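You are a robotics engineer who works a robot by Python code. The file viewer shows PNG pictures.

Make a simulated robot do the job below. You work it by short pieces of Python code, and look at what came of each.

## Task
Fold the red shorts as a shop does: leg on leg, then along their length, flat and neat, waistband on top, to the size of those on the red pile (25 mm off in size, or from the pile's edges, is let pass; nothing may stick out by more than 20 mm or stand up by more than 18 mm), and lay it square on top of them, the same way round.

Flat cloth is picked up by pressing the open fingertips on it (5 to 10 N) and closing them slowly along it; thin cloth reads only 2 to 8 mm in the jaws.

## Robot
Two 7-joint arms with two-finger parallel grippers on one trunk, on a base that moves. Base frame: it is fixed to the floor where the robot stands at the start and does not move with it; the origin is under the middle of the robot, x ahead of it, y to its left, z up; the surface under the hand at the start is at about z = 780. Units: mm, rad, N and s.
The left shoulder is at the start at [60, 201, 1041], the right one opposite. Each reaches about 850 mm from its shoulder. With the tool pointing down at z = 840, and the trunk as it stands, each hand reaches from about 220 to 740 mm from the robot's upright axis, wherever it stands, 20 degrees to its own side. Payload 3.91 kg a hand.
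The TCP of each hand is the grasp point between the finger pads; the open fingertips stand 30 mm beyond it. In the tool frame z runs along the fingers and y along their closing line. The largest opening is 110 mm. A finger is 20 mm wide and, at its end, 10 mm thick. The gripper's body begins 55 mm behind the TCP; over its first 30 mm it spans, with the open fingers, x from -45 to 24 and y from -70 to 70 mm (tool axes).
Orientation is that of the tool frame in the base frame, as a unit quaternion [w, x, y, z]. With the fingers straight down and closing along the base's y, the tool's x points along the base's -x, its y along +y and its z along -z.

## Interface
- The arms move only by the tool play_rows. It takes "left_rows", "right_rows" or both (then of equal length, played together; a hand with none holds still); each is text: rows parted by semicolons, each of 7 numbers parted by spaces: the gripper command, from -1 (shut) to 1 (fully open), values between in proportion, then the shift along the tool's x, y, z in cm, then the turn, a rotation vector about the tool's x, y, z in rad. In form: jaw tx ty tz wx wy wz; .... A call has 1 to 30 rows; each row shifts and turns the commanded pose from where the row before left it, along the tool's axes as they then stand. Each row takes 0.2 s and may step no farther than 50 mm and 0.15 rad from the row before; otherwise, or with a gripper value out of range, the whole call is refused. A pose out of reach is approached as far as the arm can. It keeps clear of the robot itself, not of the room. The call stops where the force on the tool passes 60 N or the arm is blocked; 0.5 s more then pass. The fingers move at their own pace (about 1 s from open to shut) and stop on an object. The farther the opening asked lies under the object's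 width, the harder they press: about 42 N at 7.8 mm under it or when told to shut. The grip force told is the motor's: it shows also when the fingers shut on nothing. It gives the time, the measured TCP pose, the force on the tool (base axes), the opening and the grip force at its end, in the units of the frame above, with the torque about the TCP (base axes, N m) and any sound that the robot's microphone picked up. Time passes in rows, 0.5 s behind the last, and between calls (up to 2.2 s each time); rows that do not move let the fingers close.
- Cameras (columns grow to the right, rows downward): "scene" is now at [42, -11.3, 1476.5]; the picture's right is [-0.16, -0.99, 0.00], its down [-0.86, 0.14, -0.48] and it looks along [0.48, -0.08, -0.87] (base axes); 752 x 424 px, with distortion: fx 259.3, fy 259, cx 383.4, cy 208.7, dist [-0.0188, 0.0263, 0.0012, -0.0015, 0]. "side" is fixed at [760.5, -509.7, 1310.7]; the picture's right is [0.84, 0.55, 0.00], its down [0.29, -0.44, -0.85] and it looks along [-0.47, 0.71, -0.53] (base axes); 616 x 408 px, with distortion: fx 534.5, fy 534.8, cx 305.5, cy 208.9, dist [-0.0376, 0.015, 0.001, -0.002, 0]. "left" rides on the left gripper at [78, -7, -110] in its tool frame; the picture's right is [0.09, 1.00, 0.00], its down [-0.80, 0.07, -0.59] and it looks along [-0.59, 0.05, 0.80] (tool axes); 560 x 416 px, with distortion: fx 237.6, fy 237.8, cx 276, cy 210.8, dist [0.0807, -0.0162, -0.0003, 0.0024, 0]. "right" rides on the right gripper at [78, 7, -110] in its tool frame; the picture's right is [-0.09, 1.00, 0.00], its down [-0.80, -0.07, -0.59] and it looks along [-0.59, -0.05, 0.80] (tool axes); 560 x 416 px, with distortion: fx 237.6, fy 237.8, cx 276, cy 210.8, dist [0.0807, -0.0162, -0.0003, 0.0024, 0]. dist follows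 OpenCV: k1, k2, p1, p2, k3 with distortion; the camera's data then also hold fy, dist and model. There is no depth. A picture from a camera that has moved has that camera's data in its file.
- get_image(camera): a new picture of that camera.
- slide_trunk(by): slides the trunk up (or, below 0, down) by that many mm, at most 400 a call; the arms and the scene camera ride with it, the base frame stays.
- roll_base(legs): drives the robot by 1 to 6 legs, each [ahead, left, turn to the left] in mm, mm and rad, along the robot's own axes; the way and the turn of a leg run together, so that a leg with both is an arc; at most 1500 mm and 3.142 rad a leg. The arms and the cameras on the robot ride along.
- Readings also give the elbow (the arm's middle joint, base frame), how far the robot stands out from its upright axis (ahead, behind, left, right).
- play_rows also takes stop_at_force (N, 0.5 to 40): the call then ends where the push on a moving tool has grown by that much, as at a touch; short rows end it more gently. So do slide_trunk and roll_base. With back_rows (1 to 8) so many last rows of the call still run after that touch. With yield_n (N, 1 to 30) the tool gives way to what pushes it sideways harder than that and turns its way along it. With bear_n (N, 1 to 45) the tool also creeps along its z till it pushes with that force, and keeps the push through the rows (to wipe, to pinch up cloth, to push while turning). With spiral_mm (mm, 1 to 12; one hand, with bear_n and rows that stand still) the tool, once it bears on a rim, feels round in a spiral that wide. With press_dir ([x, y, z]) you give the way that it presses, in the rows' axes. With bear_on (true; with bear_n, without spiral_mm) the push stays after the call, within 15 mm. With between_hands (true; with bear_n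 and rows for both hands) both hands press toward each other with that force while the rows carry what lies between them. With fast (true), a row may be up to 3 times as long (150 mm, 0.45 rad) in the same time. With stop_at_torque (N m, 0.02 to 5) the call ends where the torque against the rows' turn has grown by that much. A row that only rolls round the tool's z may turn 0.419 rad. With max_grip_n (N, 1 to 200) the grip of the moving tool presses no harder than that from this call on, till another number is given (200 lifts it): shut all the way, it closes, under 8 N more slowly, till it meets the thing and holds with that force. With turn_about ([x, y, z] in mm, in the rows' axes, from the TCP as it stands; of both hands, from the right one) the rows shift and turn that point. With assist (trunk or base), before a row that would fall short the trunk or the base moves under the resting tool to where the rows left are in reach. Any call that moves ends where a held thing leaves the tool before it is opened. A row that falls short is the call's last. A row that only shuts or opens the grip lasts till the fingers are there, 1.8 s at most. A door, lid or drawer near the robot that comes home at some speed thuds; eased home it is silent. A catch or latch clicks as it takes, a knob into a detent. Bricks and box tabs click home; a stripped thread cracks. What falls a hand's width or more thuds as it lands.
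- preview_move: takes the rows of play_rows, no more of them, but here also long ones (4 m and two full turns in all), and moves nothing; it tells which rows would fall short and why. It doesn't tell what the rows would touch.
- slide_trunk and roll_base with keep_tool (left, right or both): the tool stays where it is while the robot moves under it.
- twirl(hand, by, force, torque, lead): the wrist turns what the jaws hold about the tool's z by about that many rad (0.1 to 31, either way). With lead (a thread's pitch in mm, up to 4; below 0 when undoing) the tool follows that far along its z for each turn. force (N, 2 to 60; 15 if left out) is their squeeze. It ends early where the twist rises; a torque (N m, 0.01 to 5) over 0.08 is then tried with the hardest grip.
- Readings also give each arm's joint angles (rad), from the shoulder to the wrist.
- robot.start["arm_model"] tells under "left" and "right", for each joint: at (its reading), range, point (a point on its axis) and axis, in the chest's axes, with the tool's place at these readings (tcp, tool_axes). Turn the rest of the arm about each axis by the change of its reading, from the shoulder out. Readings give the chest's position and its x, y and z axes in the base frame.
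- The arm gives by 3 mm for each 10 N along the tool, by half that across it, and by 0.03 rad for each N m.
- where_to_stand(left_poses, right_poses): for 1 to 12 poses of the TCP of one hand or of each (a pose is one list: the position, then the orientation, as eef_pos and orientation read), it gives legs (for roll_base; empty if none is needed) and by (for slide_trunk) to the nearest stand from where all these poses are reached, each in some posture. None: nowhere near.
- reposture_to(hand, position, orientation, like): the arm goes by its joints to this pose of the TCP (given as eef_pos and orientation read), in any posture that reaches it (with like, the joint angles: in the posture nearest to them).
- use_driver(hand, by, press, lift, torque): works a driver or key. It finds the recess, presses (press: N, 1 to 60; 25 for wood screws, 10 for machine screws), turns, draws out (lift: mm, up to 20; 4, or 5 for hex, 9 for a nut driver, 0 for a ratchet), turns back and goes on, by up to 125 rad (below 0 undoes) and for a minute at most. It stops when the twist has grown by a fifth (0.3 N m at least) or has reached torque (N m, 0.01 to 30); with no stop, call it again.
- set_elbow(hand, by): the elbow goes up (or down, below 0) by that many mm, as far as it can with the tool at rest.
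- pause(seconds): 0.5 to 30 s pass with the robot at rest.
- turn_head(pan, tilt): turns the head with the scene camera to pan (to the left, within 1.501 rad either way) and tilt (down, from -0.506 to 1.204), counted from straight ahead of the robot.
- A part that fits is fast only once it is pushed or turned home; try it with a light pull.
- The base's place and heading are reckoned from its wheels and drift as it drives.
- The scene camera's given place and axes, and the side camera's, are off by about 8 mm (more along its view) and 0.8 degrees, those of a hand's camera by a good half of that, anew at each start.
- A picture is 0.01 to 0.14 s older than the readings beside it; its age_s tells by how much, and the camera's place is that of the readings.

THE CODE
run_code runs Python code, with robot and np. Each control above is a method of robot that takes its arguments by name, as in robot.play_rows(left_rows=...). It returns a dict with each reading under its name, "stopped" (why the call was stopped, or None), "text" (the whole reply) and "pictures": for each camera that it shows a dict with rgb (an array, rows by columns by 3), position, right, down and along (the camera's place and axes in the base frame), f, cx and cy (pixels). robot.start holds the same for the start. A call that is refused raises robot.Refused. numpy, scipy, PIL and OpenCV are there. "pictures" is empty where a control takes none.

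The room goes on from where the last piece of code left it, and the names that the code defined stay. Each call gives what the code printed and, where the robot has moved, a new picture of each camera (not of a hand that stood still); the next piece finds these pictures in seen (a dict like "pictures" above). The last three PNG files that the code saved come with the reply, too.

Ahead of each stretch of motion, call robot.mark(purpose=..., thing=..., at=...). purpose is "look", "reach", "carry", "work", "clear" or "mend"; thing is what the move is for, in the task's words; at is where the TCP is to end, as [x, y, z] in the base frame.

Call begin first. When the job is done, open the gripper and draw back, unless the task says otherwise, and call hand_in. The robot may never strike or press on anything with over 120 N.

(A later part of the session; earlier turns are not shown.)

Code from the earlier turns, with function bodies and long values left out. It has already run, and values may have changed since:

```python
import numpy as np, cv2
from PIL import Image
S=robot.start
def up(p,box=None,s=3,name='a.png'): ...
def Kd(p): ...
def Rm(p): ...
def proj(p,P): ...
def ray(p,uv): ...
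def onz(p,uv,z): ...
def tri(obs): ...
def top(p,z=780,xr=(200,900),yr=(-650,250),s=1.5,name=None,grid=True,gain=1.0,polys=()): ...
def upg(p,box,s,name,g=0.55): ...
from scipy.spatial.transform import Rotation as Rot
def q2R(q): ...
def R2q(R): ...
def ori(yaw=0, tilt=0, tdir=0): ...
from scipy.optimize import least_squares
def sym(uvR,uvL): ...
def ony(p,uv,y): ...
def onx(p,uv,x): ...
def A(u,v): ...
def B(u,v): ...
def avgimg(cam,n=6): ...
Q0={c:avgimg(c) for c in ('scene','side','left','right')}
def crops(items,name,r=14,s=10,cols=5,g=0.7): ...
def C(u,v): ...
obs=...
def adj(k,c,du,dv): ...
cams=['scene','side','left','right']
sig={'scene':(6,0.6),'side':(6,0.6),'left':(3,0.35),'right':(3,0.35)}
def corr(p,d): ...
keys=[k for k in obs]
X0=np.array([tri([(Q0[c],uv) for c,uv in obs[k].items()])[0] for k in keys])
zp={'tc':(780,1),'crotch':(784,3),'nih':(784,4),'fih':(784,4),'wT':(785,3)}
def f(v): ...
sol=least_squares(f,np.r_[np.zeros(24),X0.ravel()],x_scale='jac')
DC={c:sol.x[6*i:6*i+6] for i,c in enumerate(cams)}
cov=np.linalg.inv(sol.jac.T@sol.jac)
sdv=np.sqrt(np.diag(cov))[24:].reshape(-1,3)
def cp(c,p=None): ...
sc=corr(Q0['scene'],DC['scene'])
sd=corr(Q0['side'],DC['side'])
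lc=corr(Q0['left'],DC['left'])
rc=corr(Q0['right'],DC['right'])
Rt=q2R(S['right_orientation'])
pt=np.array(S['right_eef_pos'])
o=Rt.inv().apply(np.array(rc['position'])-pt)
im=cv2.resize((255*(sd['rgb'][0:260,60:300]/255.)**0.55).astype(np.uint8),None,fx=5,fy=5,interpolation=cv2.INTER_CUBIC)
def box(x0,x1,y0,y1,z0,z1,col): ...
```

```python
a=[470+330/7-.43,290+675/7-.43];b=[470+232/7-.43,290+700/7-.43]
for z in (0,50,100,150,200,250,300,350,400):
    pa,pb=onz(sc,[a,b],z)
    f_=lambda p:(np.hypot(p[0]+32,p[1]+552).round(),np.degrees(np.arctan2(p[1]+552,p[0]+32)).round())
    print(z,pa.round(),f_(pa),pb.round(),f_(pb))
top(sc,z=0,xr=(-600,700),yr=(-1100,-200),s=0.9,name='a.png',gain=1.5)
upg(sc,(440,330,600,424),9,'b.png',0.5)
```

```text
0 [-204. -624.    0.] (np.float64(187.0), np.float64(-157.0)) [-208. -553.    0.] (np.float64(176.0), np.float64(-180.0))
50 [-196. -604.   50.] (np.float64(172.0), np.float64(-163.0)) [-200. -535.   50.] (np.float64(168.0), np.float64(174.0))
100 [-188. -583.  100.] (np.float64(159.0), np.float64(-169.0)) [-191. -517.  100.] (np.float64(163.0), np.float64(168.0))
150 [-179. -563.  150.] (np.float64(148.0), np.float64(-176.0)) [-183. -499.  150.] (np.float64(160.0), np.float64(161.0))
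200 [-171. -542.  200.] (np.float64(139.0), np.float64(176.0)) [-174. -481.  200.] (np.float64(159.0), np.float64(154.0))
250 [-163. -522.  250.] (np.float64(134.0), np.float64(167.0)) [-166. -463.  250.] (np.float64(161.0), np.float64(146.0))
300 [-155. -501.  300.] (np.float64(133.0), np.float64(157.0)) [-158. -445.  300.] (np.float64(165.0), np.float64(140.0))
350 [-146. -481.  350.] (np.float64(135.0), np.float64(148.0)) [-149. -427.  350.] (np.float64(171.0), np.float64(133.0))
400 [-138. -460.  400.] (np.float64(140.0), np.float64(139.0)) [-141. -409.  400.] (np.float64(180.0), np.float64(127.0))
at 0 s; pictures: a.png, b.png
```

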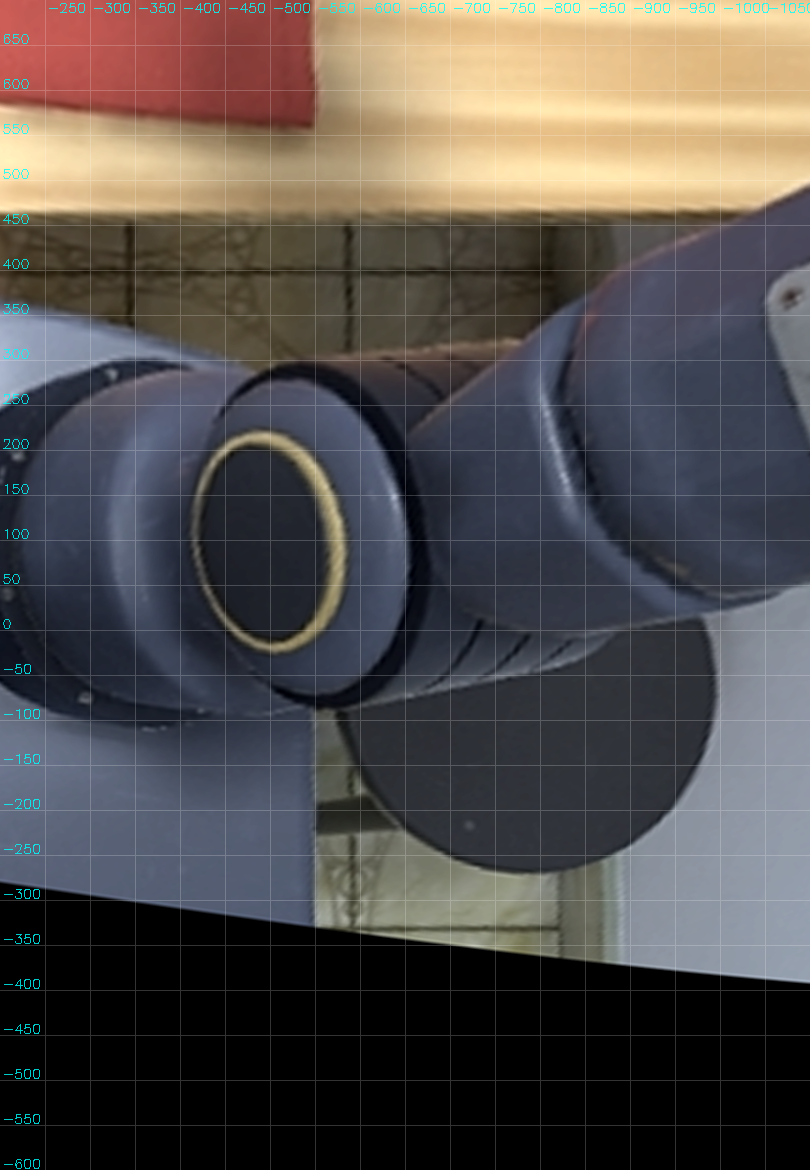

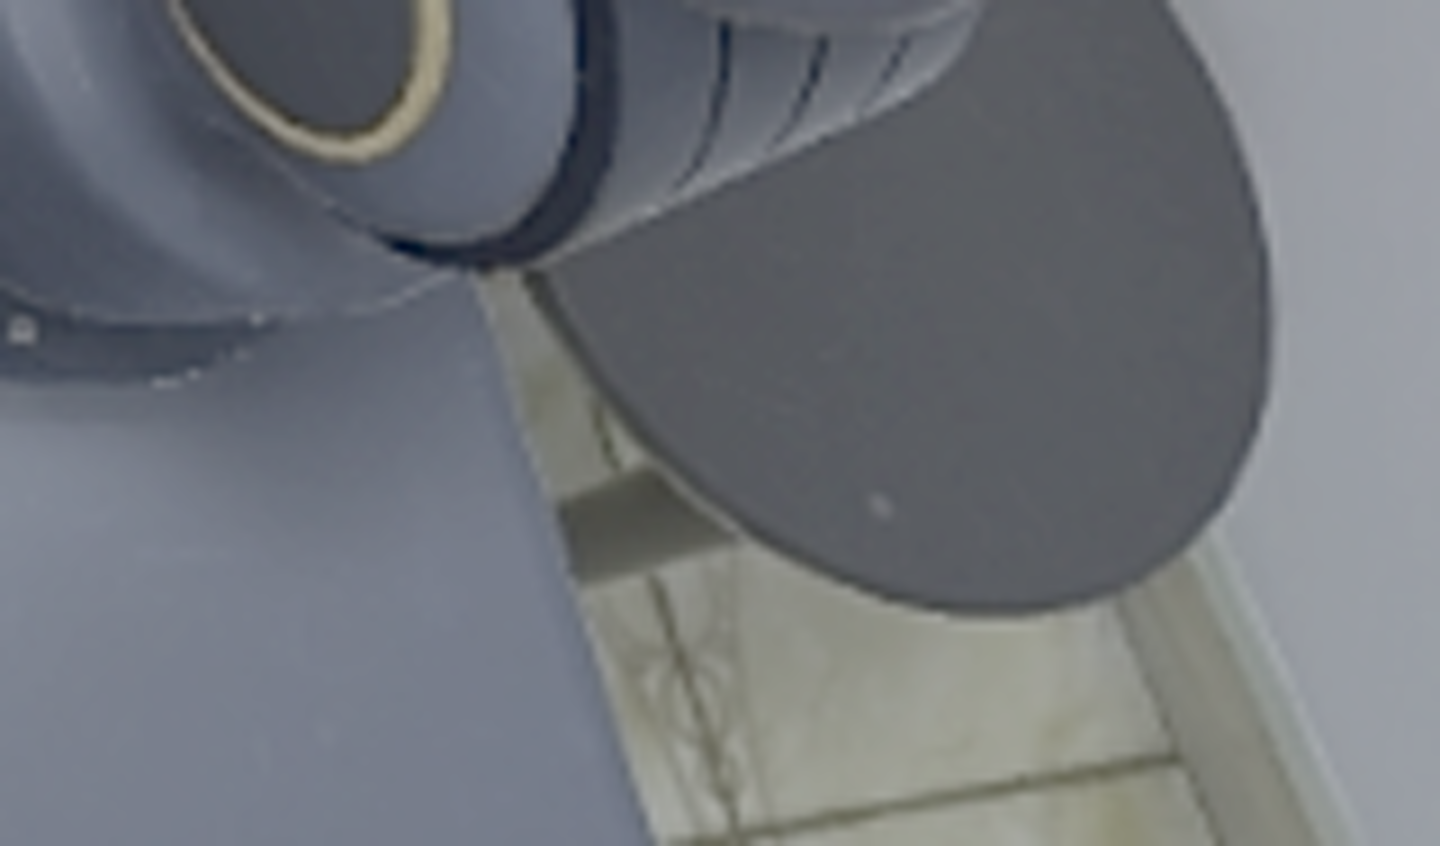

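```python
ST=dict(S)
def upd(r):
    for k,v in r.items():
        if k not in('pictures','text'): ST[k]=v
    return r
def pose(h): return np.array(ST[h+'_eef_pos'],float),q2R(ST[h+'_orientation'])
def jaw(w): return float(np.clip(w/55.-1,-1,1))
def rows_from(p,R,way):
    out=[]
    for (p2,R2,j) in way:
        t=R.inv().apply(np.array(p2)-p)/10;w=(R.inv()*R2).as_rotvec()
        out.append('%.4f %.4f %.4f %.4f %.5f %.5f %.5f'%(j,*t,*w));p=np.array(p2,float);R=R2
    return '; '.join(out)
def rows(h,way): return rows_from(*pose(h),way)
def ease(n,k=0.25):
    t=(np.arange(n)+0.5)/n;v=np.minimum(1,np.minimum(t,1-t)/k+0.15);return np.cumsum(v)/v.sum()
def slerp(R0,R1,s): return R0*Rot.from_rotvec((R0.inv()*R1).as_rotvec()*s)
def brief(r):
    print('t',r.get('t'),'stopped',r.get('stopped'))
    for h in('left','right'):
        if h+'_eef_pos' in r: print(h,r[h+'_eef_pos'],r[h+'_orientation'],'F',r[h+'_force'],'w',r[h+'_gripper_width'],'g',r[h+'_grip_force'],'q',r[h+'_joint angles'])
    known=('t:','left_','right_','trunk travel','stands out','chest','head pan')
    for l in r['text'].split('\n'):
        if not l.startswith(known): print('  |',l)
def tcp_from_tip(tip,R): return np.array(tip,float)-30*R.apply([0,0,1])
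AM=S['arm_model']
def fk(h,q,upto=False):
    m=AM[h];R=Rot.identity();t=np.zeros(3);pts=[]
    for i in range(7):
        pts.append(R.apply(m['point'][i])+t)
        Ri=Rot.from_rotvec(np.array(m['axis'][i])*(q[i]-m['at'][i]));pi=np.array(m['point'][i])
        t=t+R.apply(pi-Ri.apply(pi));R=R*Ri
    p=R.apply(m['tcp'])+t;Rt=R*Rot.from_matrix(np.array(m['tool_axes']).T)
    return (p,Rt,np.array(pts)) if upto else (p,Rt)
for q4 in (0.035,0.1,0.2,0.3,0.4,0.5,0.6):
    q=np.array(AM['right']['at']);q[3]=q4;p,R,pts=fk('right',q,True);print(q4,np.linalg.norm(pts[5]-pts[1]).round(1))
def virt(p,R,hd,b=(0,0)):
    Z=Rot.from_rotvec([0,0,-np.radians(hd)]);return Z.apply(np.array(p)-[b[0],b[1],0]),Z*R
for hd,tl in((17,36),(17,40),(17,44),(20,40)):
    R=ori(0,tl);zt=780+10*np.sin(np.radians(tl))+3
    L=virt(tcp_from_tip([780,185,zt],R),R,hd);Rr=virt(tcp_from_tip([897,-233,zt],R),R,hd)
    r=robot.preview_move(left_rows=rows('left',[(L[0],L[1],0)]),right_rows=rows('right',[(Rr[0],Rr[1],0)]))
    print(hd,tl,r['text'])
```

```text
0.035 650.0
0.1 649.3
0.2 646.9
0.3 642.8
0.4 637.2
0.5 629.9
0.6 621.1
17 36 every row is in reach
17 40 every row is in reach
17 44 every row is in reach
20 40 every row is in reach
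at 0 s; pictures: scene, side
```

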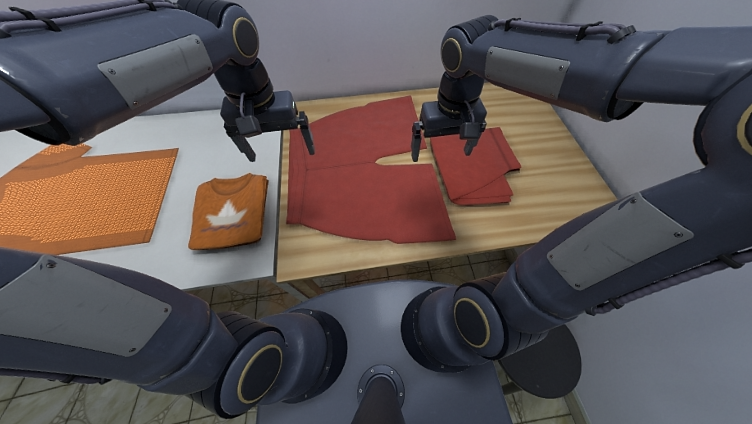

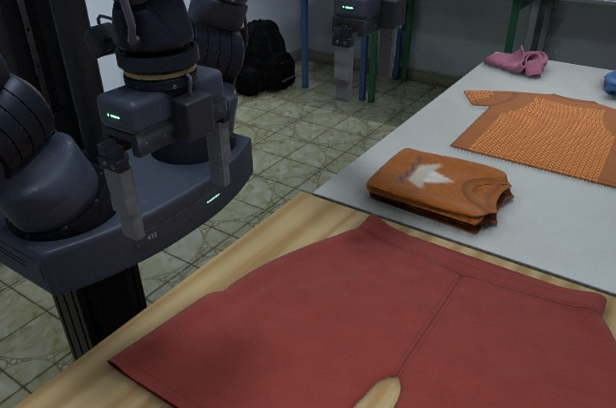

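```python
def Rz(d): return Rot.from_rotvec([0,0,np.radians(d)])
def arc1(h,s,tip0,tip1,tl0,tl1,roll=180,k=0.85):
    a=np.pi*s;c=(tip0[0]+tip1[0])/2;r=(tip0[0]-tip1[0])/2
    tip=np.array([c+r*np.cos(a),tip0[1]+(tip1[1]-tip0[1])*s,tip0[2]+(tip1[2]-tip0[2])*s+k*r*np.sin(a)])
    R=Rz((1 if h=='right' else -1)*roll*s)*ori(0,tl0+(tl1-tl0)*s)
    return tcp_from_tip(tip,R),R
for tl in (30,33,36):
    R=ori(0,tl);zt=780+10*np.sin(np.radians(tl))+3
    L=virt(tcp_from_tip([780,185,zt],R),R,17);Rr=virt(tcp_from_tip([897,-233,zt],R),R,17)
    print(tl,robot.preview_move(left_rows=rows('left',[(L[0],L[1],0)]),right_rows=rows('right',[(Rr[0],Rr[1],0)]))['text'])
for tl1,roll in((38,180),(20,180),(38,160)):
    W={}
    for h,t0_,t1_ in(('left',[780,180,790],[412,180,800]),('right',[897,-228,790],[295,-228,800])):
        W[h]=[(*virt(*arc1(h,s,t0_,t1_,38,tl1,roll),17),-1) for s in np.linspace(0,1,19)]
    print(tl1,roll,robot.preview_move(left_rows=rows('left',W['left']),right_rows=rows('right',W['right']))['text'])
```

```text
30 left hand would fall short: row 1 (row 1: joint 4 at its end (1 is at the shoulder); short by 22.0 mm and 0.017 rad; no clear posture reaches the last pose from here; it does with the base 100.0 mm ahead and 0.0 to the left; it does with the tool turned by [-0.157, -0.506, 0.0] rad about the base axes; with assist the robot looks for a place from which the rows are in reach)
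right hand would fall short: row 1 (row 1: joint 4 at its end (1 is at the shoulder); short by 22.0 mm and 0.017 rad; no clear posture reaches the last pose from here; it does with the base 100.0 mm ahead and 0.0 to the left; it does with the tool turned by [-0.157, -0.506, 0.0] rad about the base axes; with assist the robot looks for a place from which the rows are in reach)
33 left hand would fall short: row 1 (row 1: joint 4 at its end (1 is at the shoulder); short by 7.0 mm and 0.0 rad; no clear posture reaches the last pose from here; it does with the base 100.0 mm ahead and 0.0 to the left; it does with the tool turned by [-0.157, -0.506, 0.0] rad about the base axes; with assist the robot looks for a place from which the rows are in reach)
right hand would fall short: row 1 (row 1: joint 4 at its end (1 is at the shoulder); short by 8.0 mm and 0.0 rad; no clear posture reaches the last pose from here; it does with the base 100.0 mm ahead and 0.0 to the left; it does with the tool turned by [-0.157, -0.506, 0.0] rad about the base axes; with assist the robot looks for a place from which the rows are in reach)
36 every row is in reach
38 180 every row is in reach
20 180 every row is in reach
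38 160 every row is in reach
at 0 s; pictures: scene, side
```

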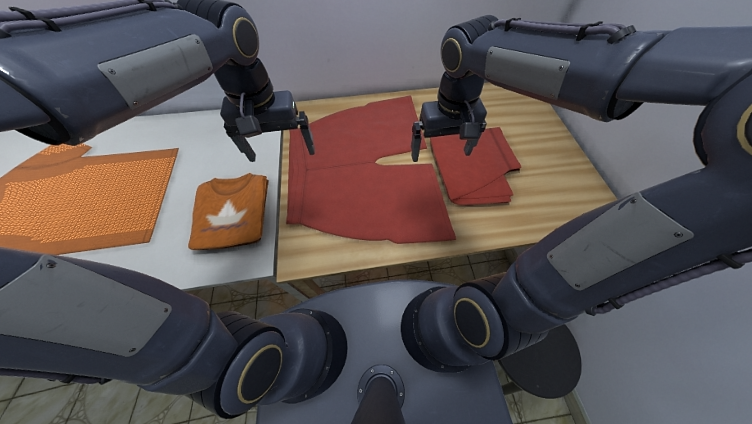

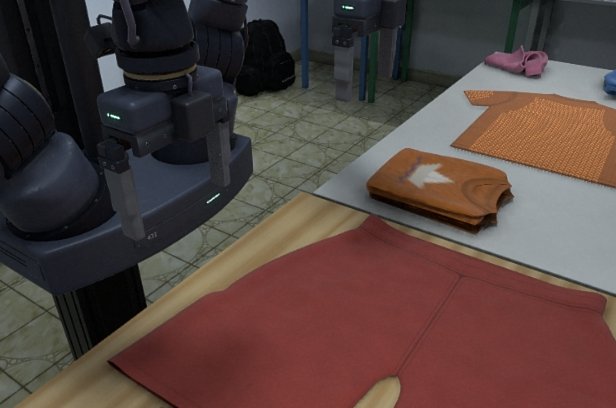

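```python
TL=40
Rg=ori(0,TL)
preL=tcp_from_tip([772,183,835],Rg);preR=tcp_from_tip([887,-234,835],Rg)
robot.mark(purpose='reach',thing='far leg of the red shorts',at=preR.round().tolist())
r=upd(robot.roll_base(legs=[[0,0,0.297]]));brief(r)
def line(h,p1,R1,w0,w1,n,lift=0):
    p0,R0=pose(h);p1=np.array(p1,float)
    return [(p0+(p1-p0)*s+np.array([0,0,lift*np.sin(np.pi*s)]),slerp(R0,R1,s),jaw(w0+(w1-w0)*min(1,s*1.3))) for s in ease(n)]
if r['stopped'] is None:
    Lr=rows('left',line('left',preL,Rg,110,44,18,25));Rr=rows('right',line('right',preR,Rg,110,44,18,25))
    pv=robot.preview_move(left_rows=Lr,right_rows=Rr);print(pv['text'])
    if 'every row' in pv['text']:
        r=upd(robot.play_rows(left_rows=Lr,right_rows=Rr));brief(r)
```

```text
t 1.5 stopped None
left [366.5, 253.0, 1088.2] [-0.001, -0.144, 0.99, 0.0] F [0.1, -0.1, -0.3] w 109.9 g 0.0 q [-0.435, 0.295, -0.063, 1.628, -0.312, 1.361, 0.461]
right [438.8, -78.6, 1056.0] [-0.001, -0.145, 0.989, 0.0] F [0.1, 0.0, -0.1] w 109.9 g 0.0 q [-0.134, 0.176, 0.099, 1.808, -0.375, 1.264, 0.368]
  | robot x, y, heading: [-0.3, 0.0, 0.289]
every row is in reach
t 6.2 stopped None
left [752.9, 182.6, 857.9] [0.342, -0.001, 0.94, 0.001] F [0.1, 0.0, -0.2] w 44.0 g 0.2 q [-0.316, 1.424, -0.037, 0.618, -0.501, 0.538, 0.271]
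right [866.9, -234.3, 859.2] [0.343, 0.0, 0.939, -0.001] F [-0.1, 0.1, -0.2] w 44.0 g 0.0 q [0.38, 1.18, 0.017, 0.618, -0.389, 0.531, 0.037]
  | left joints allow a turn about the tool's z of: [3.491, -3.142]
  | right joints allow a turn about the tool's z of: [3.316, -3.142]
  | robot x, y, heading: [-0.3, 0.0, 0.289]
at 6 s; pictures: scene, right, left, side
```

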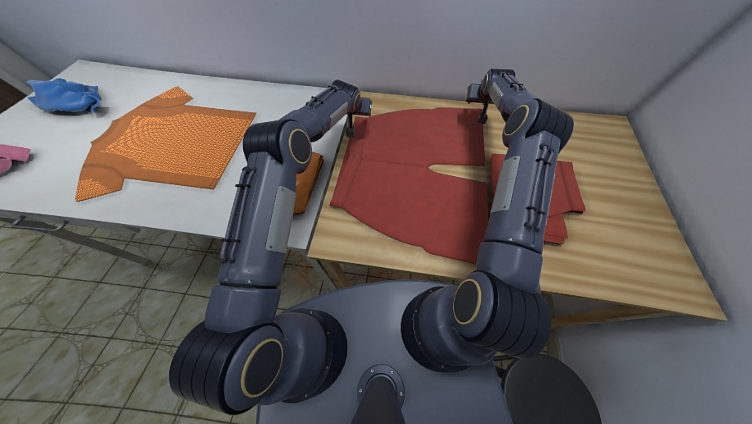

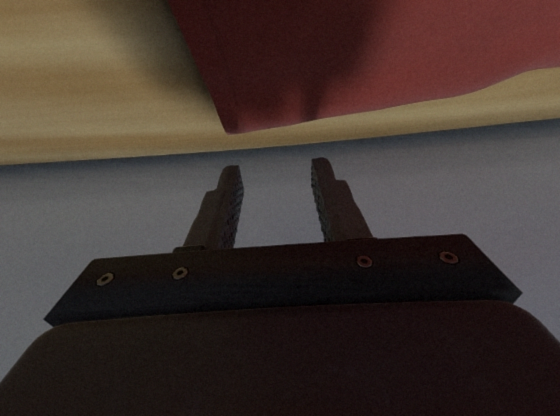

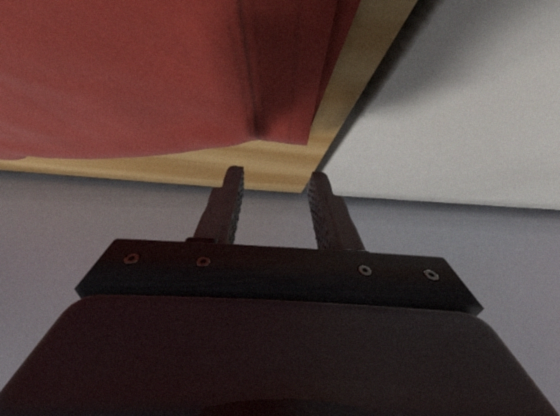

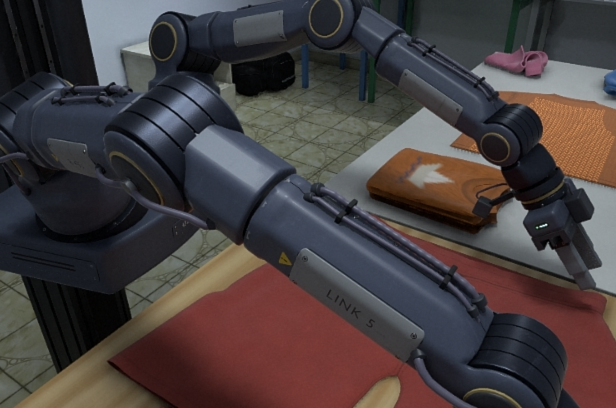

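```python
Q1={c:avgimg(c,4) for c in cams}
sc1,sd1,lc1,rc1=[corr(Q1[c],DC[c]) for c in cams]
top(sc1,z=784,xr=(200,1000),yr=(-850,280),s=1.25,name='a.png')
upg(rc1,(120,0,440,220),4,'b.png',0.6);upg(lc1,(120,0,440,220),4,'c.png',0.6)
print(lc1['position'],rc1['position'])
```

```text
[620.84627233 174.98366765 892.0119098 ] [ 738.24201031 -226.68655364  895.08214727]
at 6 s; pictures: a.png, b.png, c.png
```

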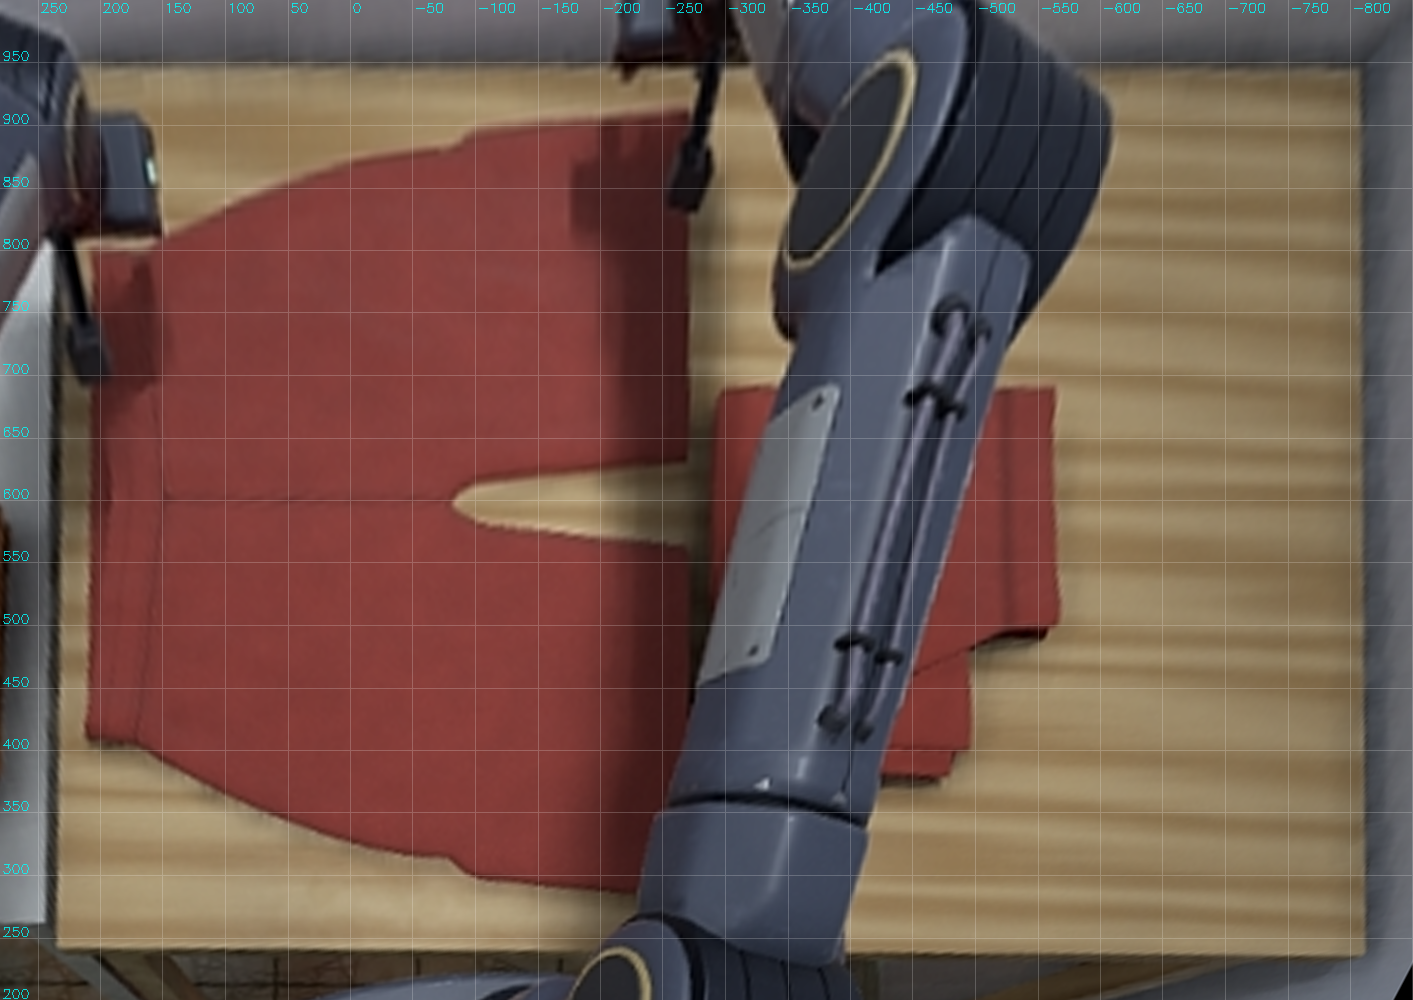

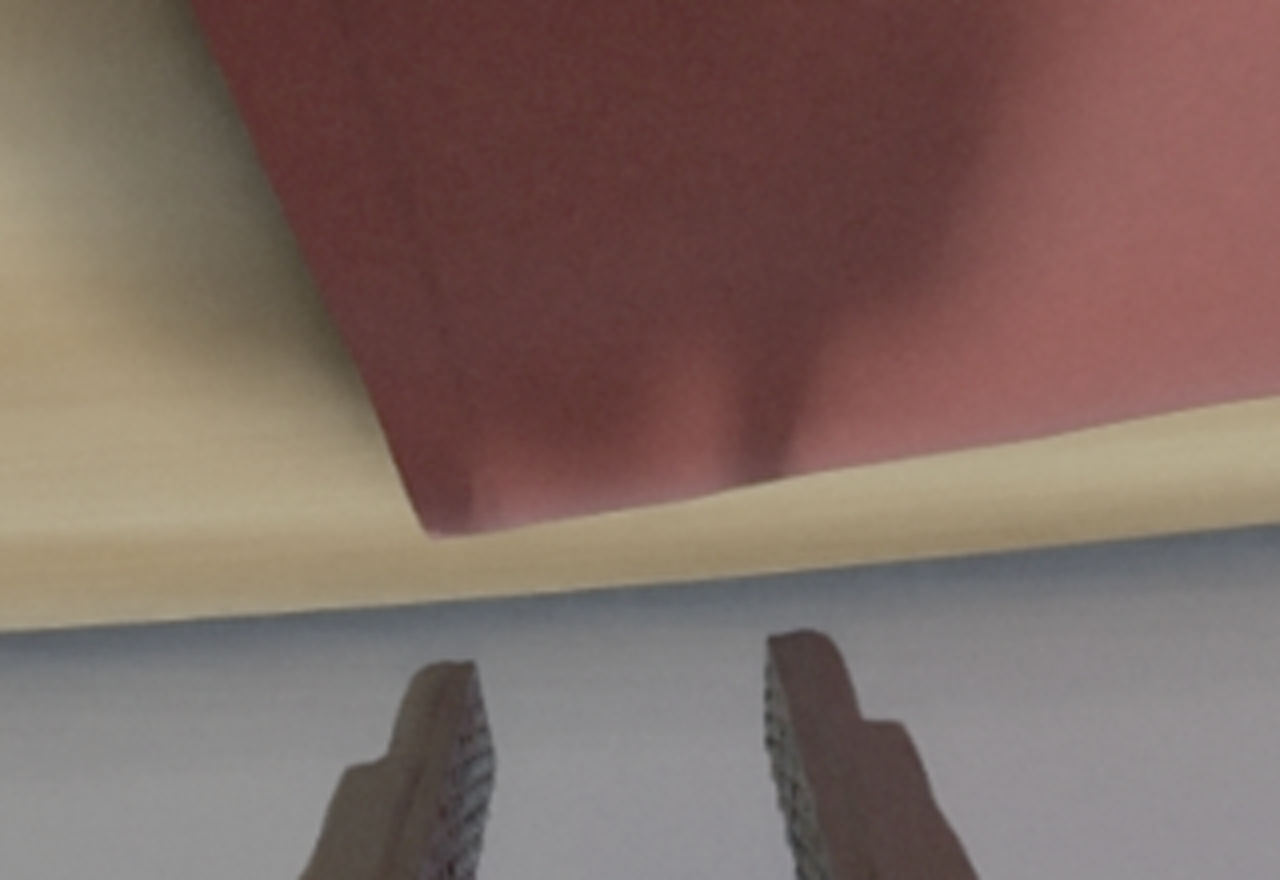

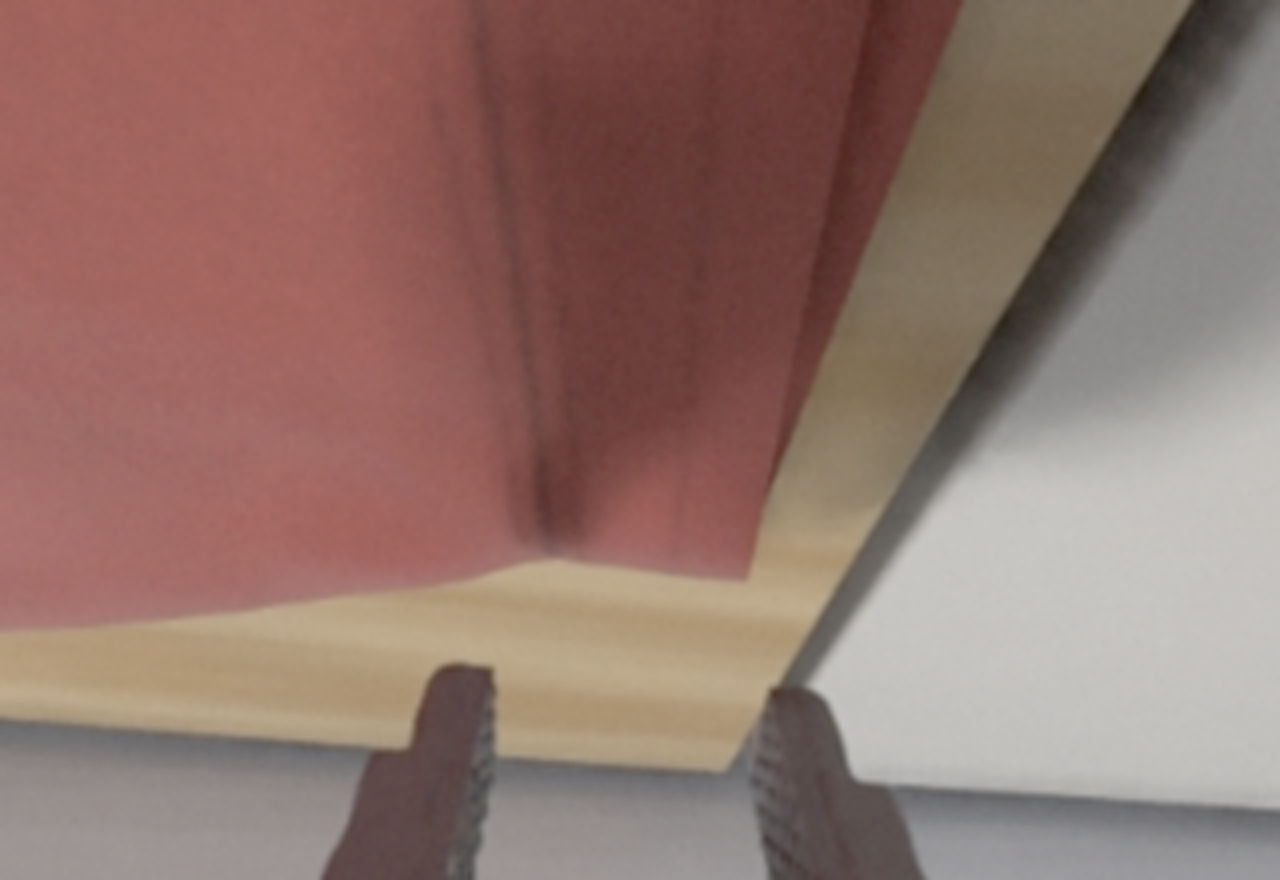

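```python
def D(u,v): return [120+u/4-.375,v/4-.375]
for z in (782,786,790):
    print(z,'R corner',onz(rc1,D(428,537),z).round(1),'hem',onz(rc1,[D(300,262),D(193,0)],z).round(1).tolist(),'seam',onz(rc1,[D(790,476),D(1270,398)],z).round(1).tolist())
print('back edge R',onz(rc1,[D(5,630),D(1270,525)],780).round(1).tolist())
for z in (790,795,800):
    print(z,'L corner',onz(lc1,D(749,580),z).round(1),'seam',onz(lc1,D(550,557),z).round(1))
print('L edges',onz(lc1,[D(963,5),D(800,420),D(868,5)],784).round(1).tolist(),'table',onz(lc1,[D(727,771),D(1190,5),D(5,722)],780).round(1).tolist())
for h,c,uvs in(('right',rc1,[D(472,660),D(768,636)]),('left',lc1,[D(492,668),D(770,688)])):
    p,R=pose(h);o=R.inv().apply(c['position']-p)
    for uv in uvs:
        v=R.inv().apply(ray(c,uv)[0]);print(h,(o+v*(10-o[0])/v[0]).round(1))
```

```text
782 R corner [[ 920.1 -275.7  782. ]] hem [[850.3, -274.3, 782.0], [818.0, -272.1, 782.0]] seam [[910.0, -199.9, 782.0], [902.5, -115.7, 782.0]]
786 R corner [[ 913.6 -273.9  786. ]] hem [[846.3, -272.6, 786.0], [815.2, -270.5, 786.0]] seam [[903.9, -200.8, 786.0], [896.7, -119.6, 786.0]]
790 R corner [[ 907.2 -272.2  790. ]] hem [[842.4, -270.9, 790.0], [812.4, -268.9, 790.0]] seam [[897.8, -201.8, 790.0], [890.8, -123.5, 790.0]]
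back edge R [[951.1, -389.5, 780.0], [952.1, -87.6, 780.0]]
790 L corner [[799.4 206.9 790. ]] seam [[796.5 165.6 790. ]]
795 L corner [[790.7 205.4 795. ]] seam [[787.9 166.1 795. ]]
800 L corner [[781.9 203.8 800. ]] seam [[779.3 166.5 800. ]]
L edges [[697.2, 208.4, 784.0], [758.3, 207.2, 784.0], [697.9, 198.9, 784.0]] table [[953.2, 228.2, 780.0], [698.5, 232.5, 780.0], [956.7, -27.7, 780.0]]
right [ 10.  -23.2  29.7]
right [10.  23.9 29.6]
left [ 10.  -23.2  29. ]
left [10.  21.8 29.1]
at 6 s; pictures: none, as the robot has not moved
```

```python
e=10*np.sin(np.radians(TL))
gL=tcp_from_tip([781,176,790+e],Rg);gR=tcp_from_tip([900,-242,790+e],Rg)
robot.mark(purpose='reach',thing='far leg of the red shorts',at=gR.round().tolist())
r=upd(robot.play_rows(left_rows=rows('left',line('left',gL,Rg,44,44,6)),right_rows=rows('right',line('right',gR,Rg,44,44,6))));brief(r)
pd=Rg.inv().apply([0,0,-1]).round(3).tolist();print(pd)
still=lambda w,n:'; '.join(['%.4f 0 0 0 0 0 0'%jaw(w)]*n)
r=upd(robot.play_rows(left_rows=still(44,5),right_rows=still(44,5),bear_n=7,press_dir=pd));brief(r)
for h in('left','right'):
    p,R=pose(h);print(h,'contact edge',(p+R.apply([10,0,30])).round(1))
```

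```text
t 8.6 stopped None
left [760.1, 177.0, 820.1] [0.342, -0.001, 0.94, 0.001] F [0.4, 0.3, -0.3] w 44.0 g 0.0 q [-0.302, 1.536, -0.035, 0.51, -0.496, 0.531, 0.26]
right [881.2, -241.2, 818.8] [0.34, 0.0, 0.94, 0.0] F [-0.1, 0.0, -0.1] w 44.0 g 0.0 q [0.414, 1.344, 0.059, 0.391, -0.367, 0.586, -0.042]
  | left joints allow a turn about the tool's z of: [3.316, -2.967]
  | right joints allow a turn about the tool's z of: [3.142, -2.967]
  | robot x, y, heading: [-0.3, 0.0, 0.289]
[0.643, 0.0, 0.766]
t 9.8 stopped None
left [760.0, 176.6, 811.8] [0.345, -0.001, 0.938, 0.001] F [0.6, -0.8, 5.8] w 44.0 g 0.0 q [-0.297, 1.559, -0.038, 0.492, -0.497, 0.517, 0.26]
right [881.1, -241.1, 810.7] [0.344, 0.0, 0.939, 0.0] F [-2.5, 0.8, 8.0] w 44.0 g 0.0 q [0.419, 1.368, 0.059, 0.372, -0.365, 0.574, -0.047]
  | left joints allow a turn about the tool's z of: [3.316, -2.967]
  | right joints allow a turn about the tool's z of: [3.142, -2.967]
  | robot x, y, heading: [-0.3, 0.0, 0.289]
left contact edge [771.8 176.7 782.5]
right contact edge [ 892.8 -241.1  781.3]
at 10 s; pictures: scene, right, left, side
```

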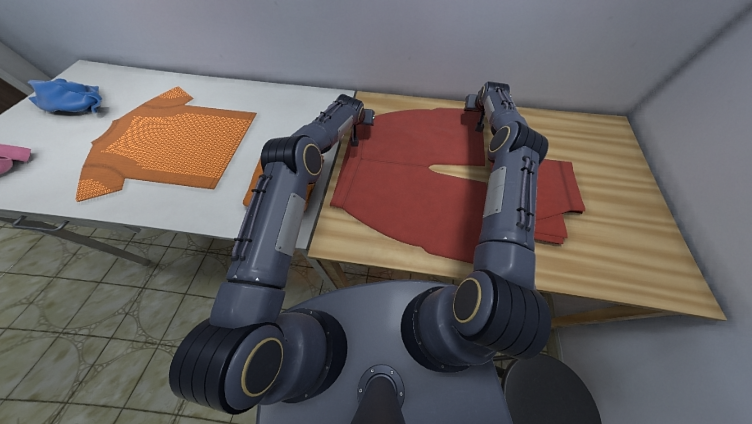

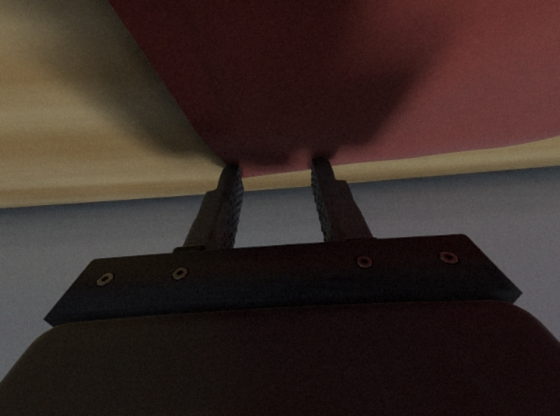

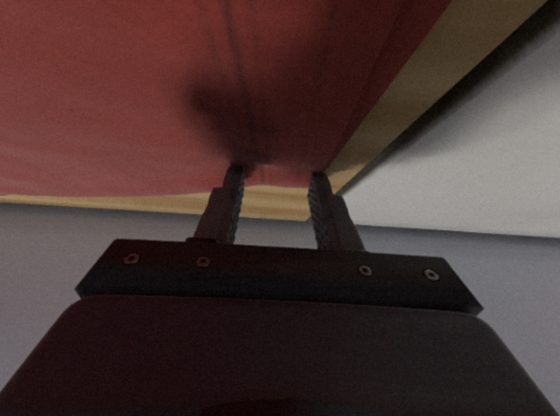

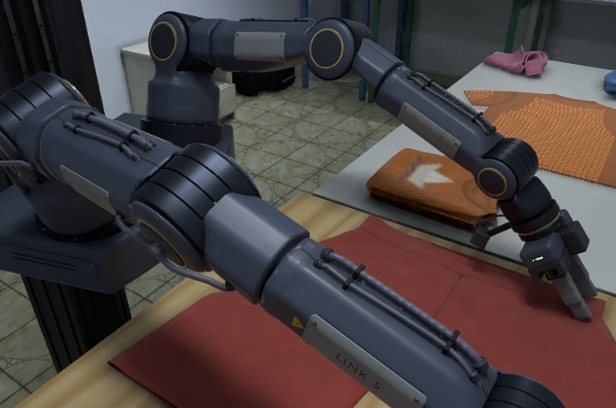

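```python
def pinch_rows(w0,sgn,step=4.0,frac=0.5,wend=6,hold=3):
    out=[];w=w0
    while w-step>=wend+2:
        w-=step;out.append('%.4f 0 %.3f 0 0 0 0'%(jaw(w),sgn*step*frac/10))
    out.append('-1 0 %.3f 0 0 0 0'%(sgn*(w-wend)*frac/10))
    out+=['-1 0 0 0 0 0 0']*hold
    return '; '.join(out)
robot.mark(purpose='reach',thing='far leg of the red shorts',at=[881,-223,811])
r=upd(robot.play_rows(left_rows=pinch_rows(44,-1),right_rows=pinch_rows(44,1),bear_n=7,press_dir=pd));brief(r)
P=r['pictures']
upg(P['right'],(120,40,440,260),4,'b.png',0.55);upg(P['left'],(120,40,440,260),4,'c.png',0.55)
```

```text
t 12.7 stopped None
left [760.9, 159.1, 811.8] [0.346, 0.0, 0.938, 0.003] F [-0.1, 2.4, 7.1] w 2.7 g 21.3 q [-0.328, 1.58, -0.056, 0.469, -0.501, 0.529, 0.295]
right [881.3, -223.2, 810.8] [0.345, -0.001, 0.939, 0.0] F [-0.7, -0.9, 6.0] w 2.4 g 25.7 q [0.389, 1.365, 0.037, 0.396, -0.375, 0.559, -0.002]
  | left joints allow a turn about the tool's z of: [3.316, -2.967]
  | right joints allow a turn about the tool's z of: [3.142, -3.142]
  | robot x, y, heading: [-0.3, 0.0, 0.289]
Traceback (most recent call last):
  File "code20", line 12, in <module>
    upg(P['right'],(120,40,440,260),4,'b.png',0.55);upg(P['left'],(120,40,440,260),4,'c.png',0.55)
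        ~^^^^^^^^^
KeyError: 'right'
at 13 s; pictures: scene, right, left, side
```

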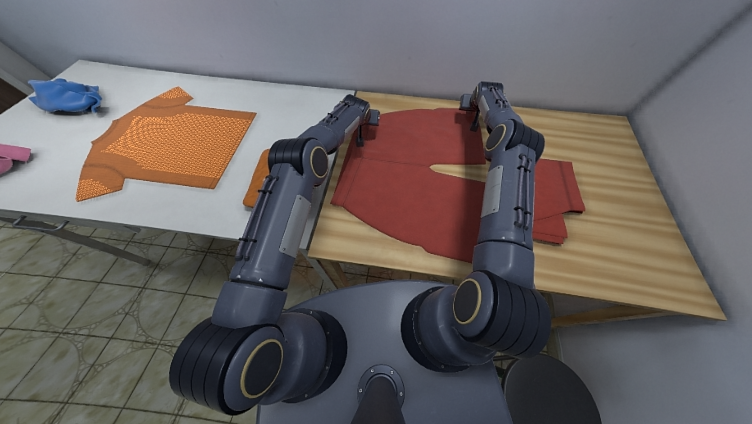

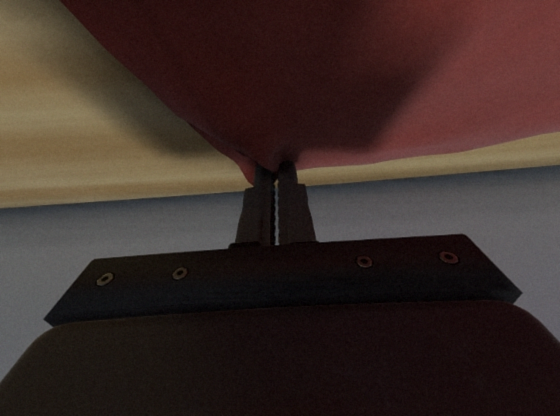

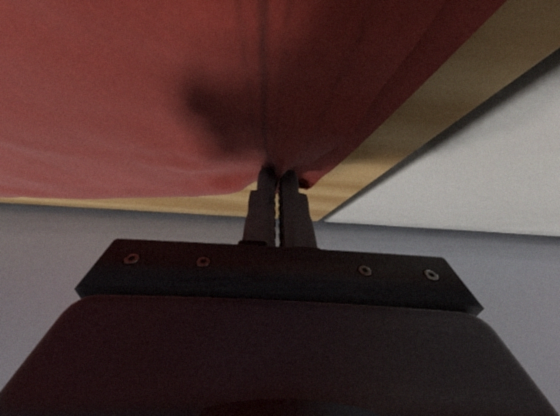

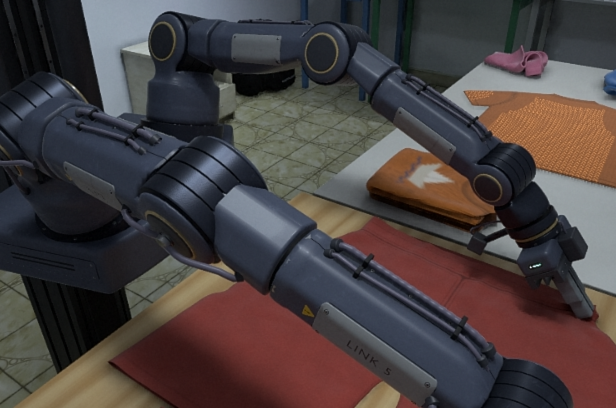

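```python
upg(seen['right'],(170,90,390,240),6,'b.png',0.5)
def tipof(h):
    p,R=pose(h);return p+30*R.apply([0,0,1])
T0={h:tipof(h) for h in('left','right')};print(T0)
XC=598
T1={'left':np.array([2*XC-T0['left'][0],T0['left'][1]-2,797]),'right':np.array([2*XC-T0['right'][0]-2,T0['right'][1]+5,797])}
def arcway(h,ss): return [(*arc1(h,s,T0[h],T1[h],40,35,180,0.85),-1) for s in ss]
ss=0.16*ease(8)
robot.mark(purpose='work',thing='red shorts, leg on leg',at=arcway('right',[1])[0][0].round().tolist())
Lr=rows('left',arcway('left',ss));Rr=rows('right',arcway('right',ss))
full=np.r_[ss,np.linspace(0.16,1,18)[1:]]
pv=robot.preview_move(left_rows=rows('left',arcway('left',full)),right_rows=rows('right',arcway('right',full)));print(pv['text'])
if 'every row' in pv['text']:
    r=upd(robot.play_rows(left_rows=Lr,right_rows=Rr));brief(r)
```

```text
{'left': array([780.38127643, 159.2689128 , 788.98659742]), 'right': array([ 900.72279117, -223.17931545,  787.93616928])}
every row is in reach
t 14.8 stopped None
left [741.1, 167.1, 883.8] [0.322, 0.235, 0.913, -0.087] F [0.3, -0.6, -0.9] w 2.7 g 21.4 q [-0.154, 1.407, 0.363, 0.545, -0.377, 0.74, -0.532]
right [847.1, -230.5, 932.8] [0.321, -0.235, 0.914, 0.087] F [-0.5, 0.8, -0.8] w 2.4 g 26.3 q [0.515, 1.105, 0.368, 0.499, -0.229, 0.894, -0.709]
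  | left joints allow a turn about the tool's z of: [2.618, -3.84]
  | right joints allow a turn about the tool's z of: [3.84, -2.443]
  | robot x, y, heading: [-0.3, 0.0, 0.289]
at 15 s; pictures: scene, right, left, side, b.png
```

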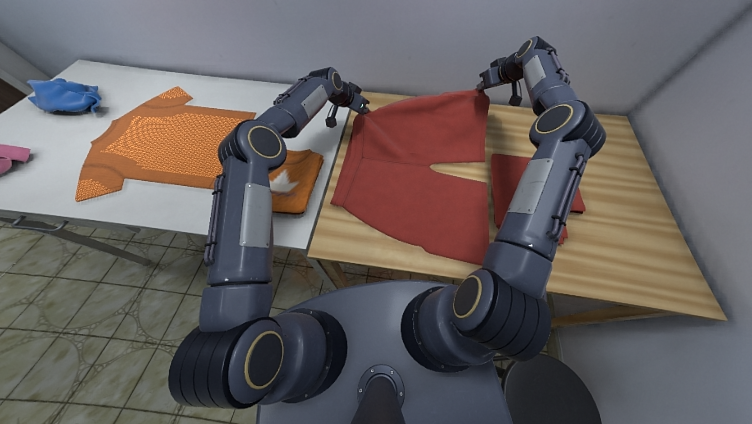

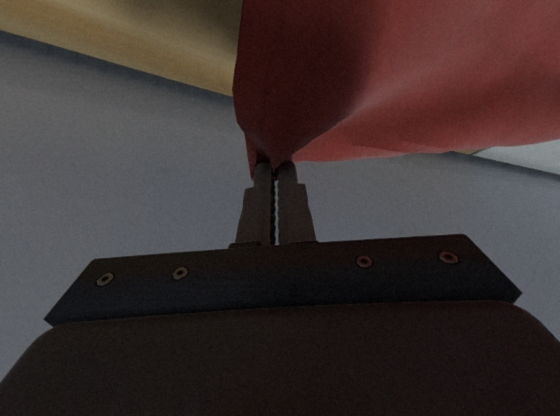

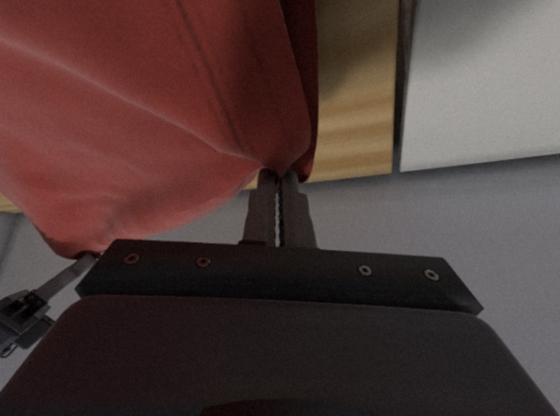

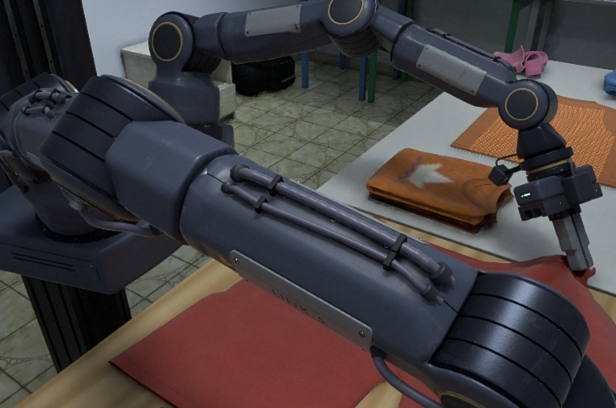

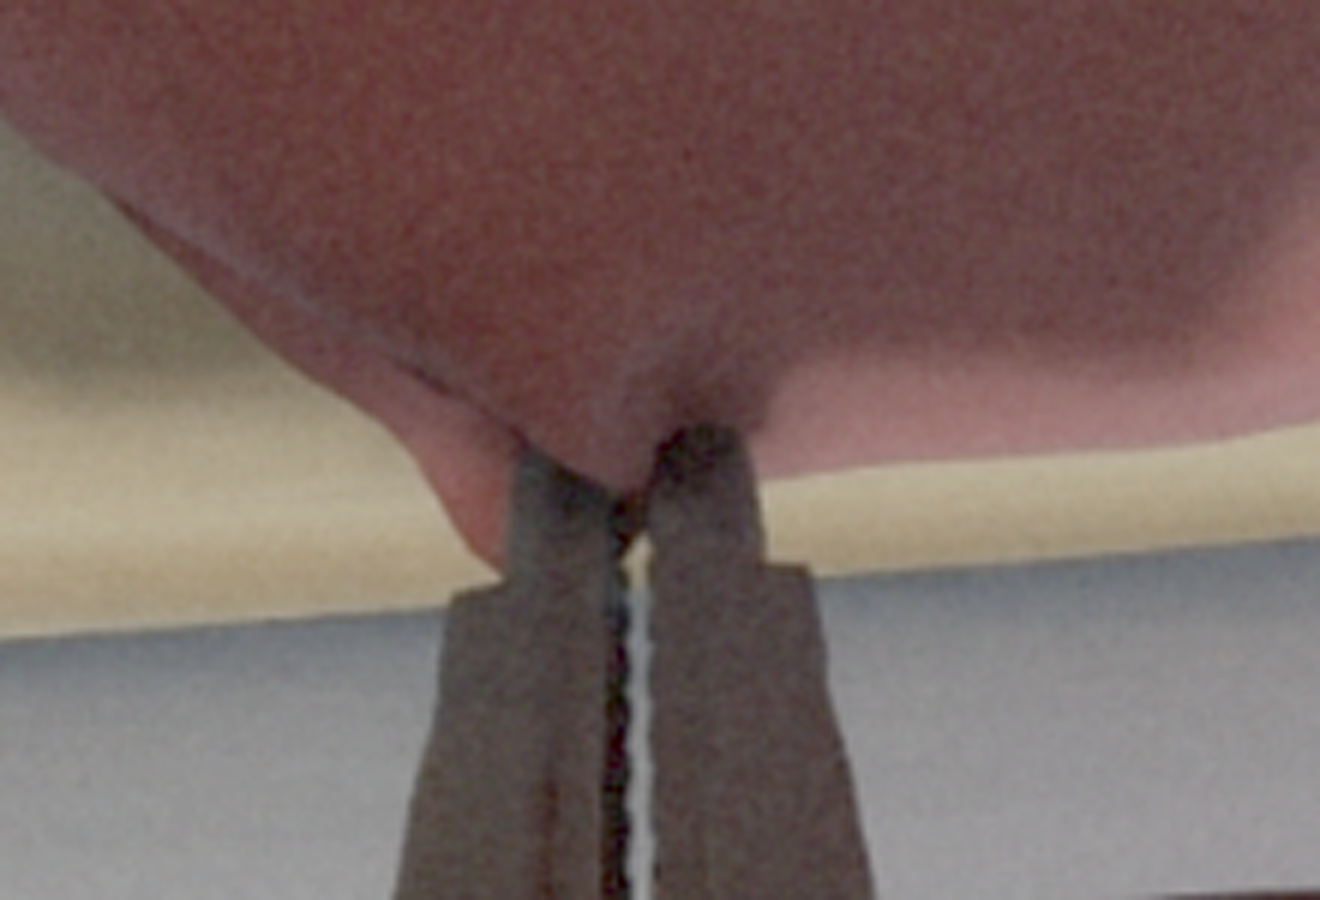

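```python
ss=0.16+(0.94-0.16)*ease(26,0.2)
Lr=rows('left',arcway('left',ss));Rr=rows('right',arcway('right',ss))
r=upd(robot.play_rows(left_rows=Lr,right_rows=Rr));brief(r)
print(tipof('left'),tipof('right'))
Q2={c:avgimg(c,3) for c in cams}
sc2,sd2,lc2,rc2=[corr(Q2[c],DC[c]) for c in cams]
top(sc2,z=786,xr=(200,750),yr=(-600,280),s=1.6,name='a.png')
```

```text
t 21.7 stopped None
left [436.2, 160.6, 851.1] [0.029, 0.948, 0.09, -0.303] F [-0.1, -1.7, -0.3] w 2.7 g 42.4 q [0.021, 1.3, 0.682, 1.115, -0.684, 1.698, -2.438]
right [315.3, -219.7, 867.9] [-0.031, 0.948, -0.091, -0.302] F [0.5, 1.5, -0.2] w 2.4 g 25.9 q [1.129, 0.569, 0.799, 2.112, -0.609, 1.248, -2.485]
  | left joints allow a turn about the tool's z of: [0.698, -6.283]
  | right joints allow a turn about the tool's z of: [6.283, -1.047]
  | robot x, y, heading: [-0.3, 0.0, 0.289]
[419.1126303  157.31248502 826.66203687] [ 298.27703048 -216.28489716  843.43460441]
at 22 s; pictures: scene, right, left, side, a.png
```

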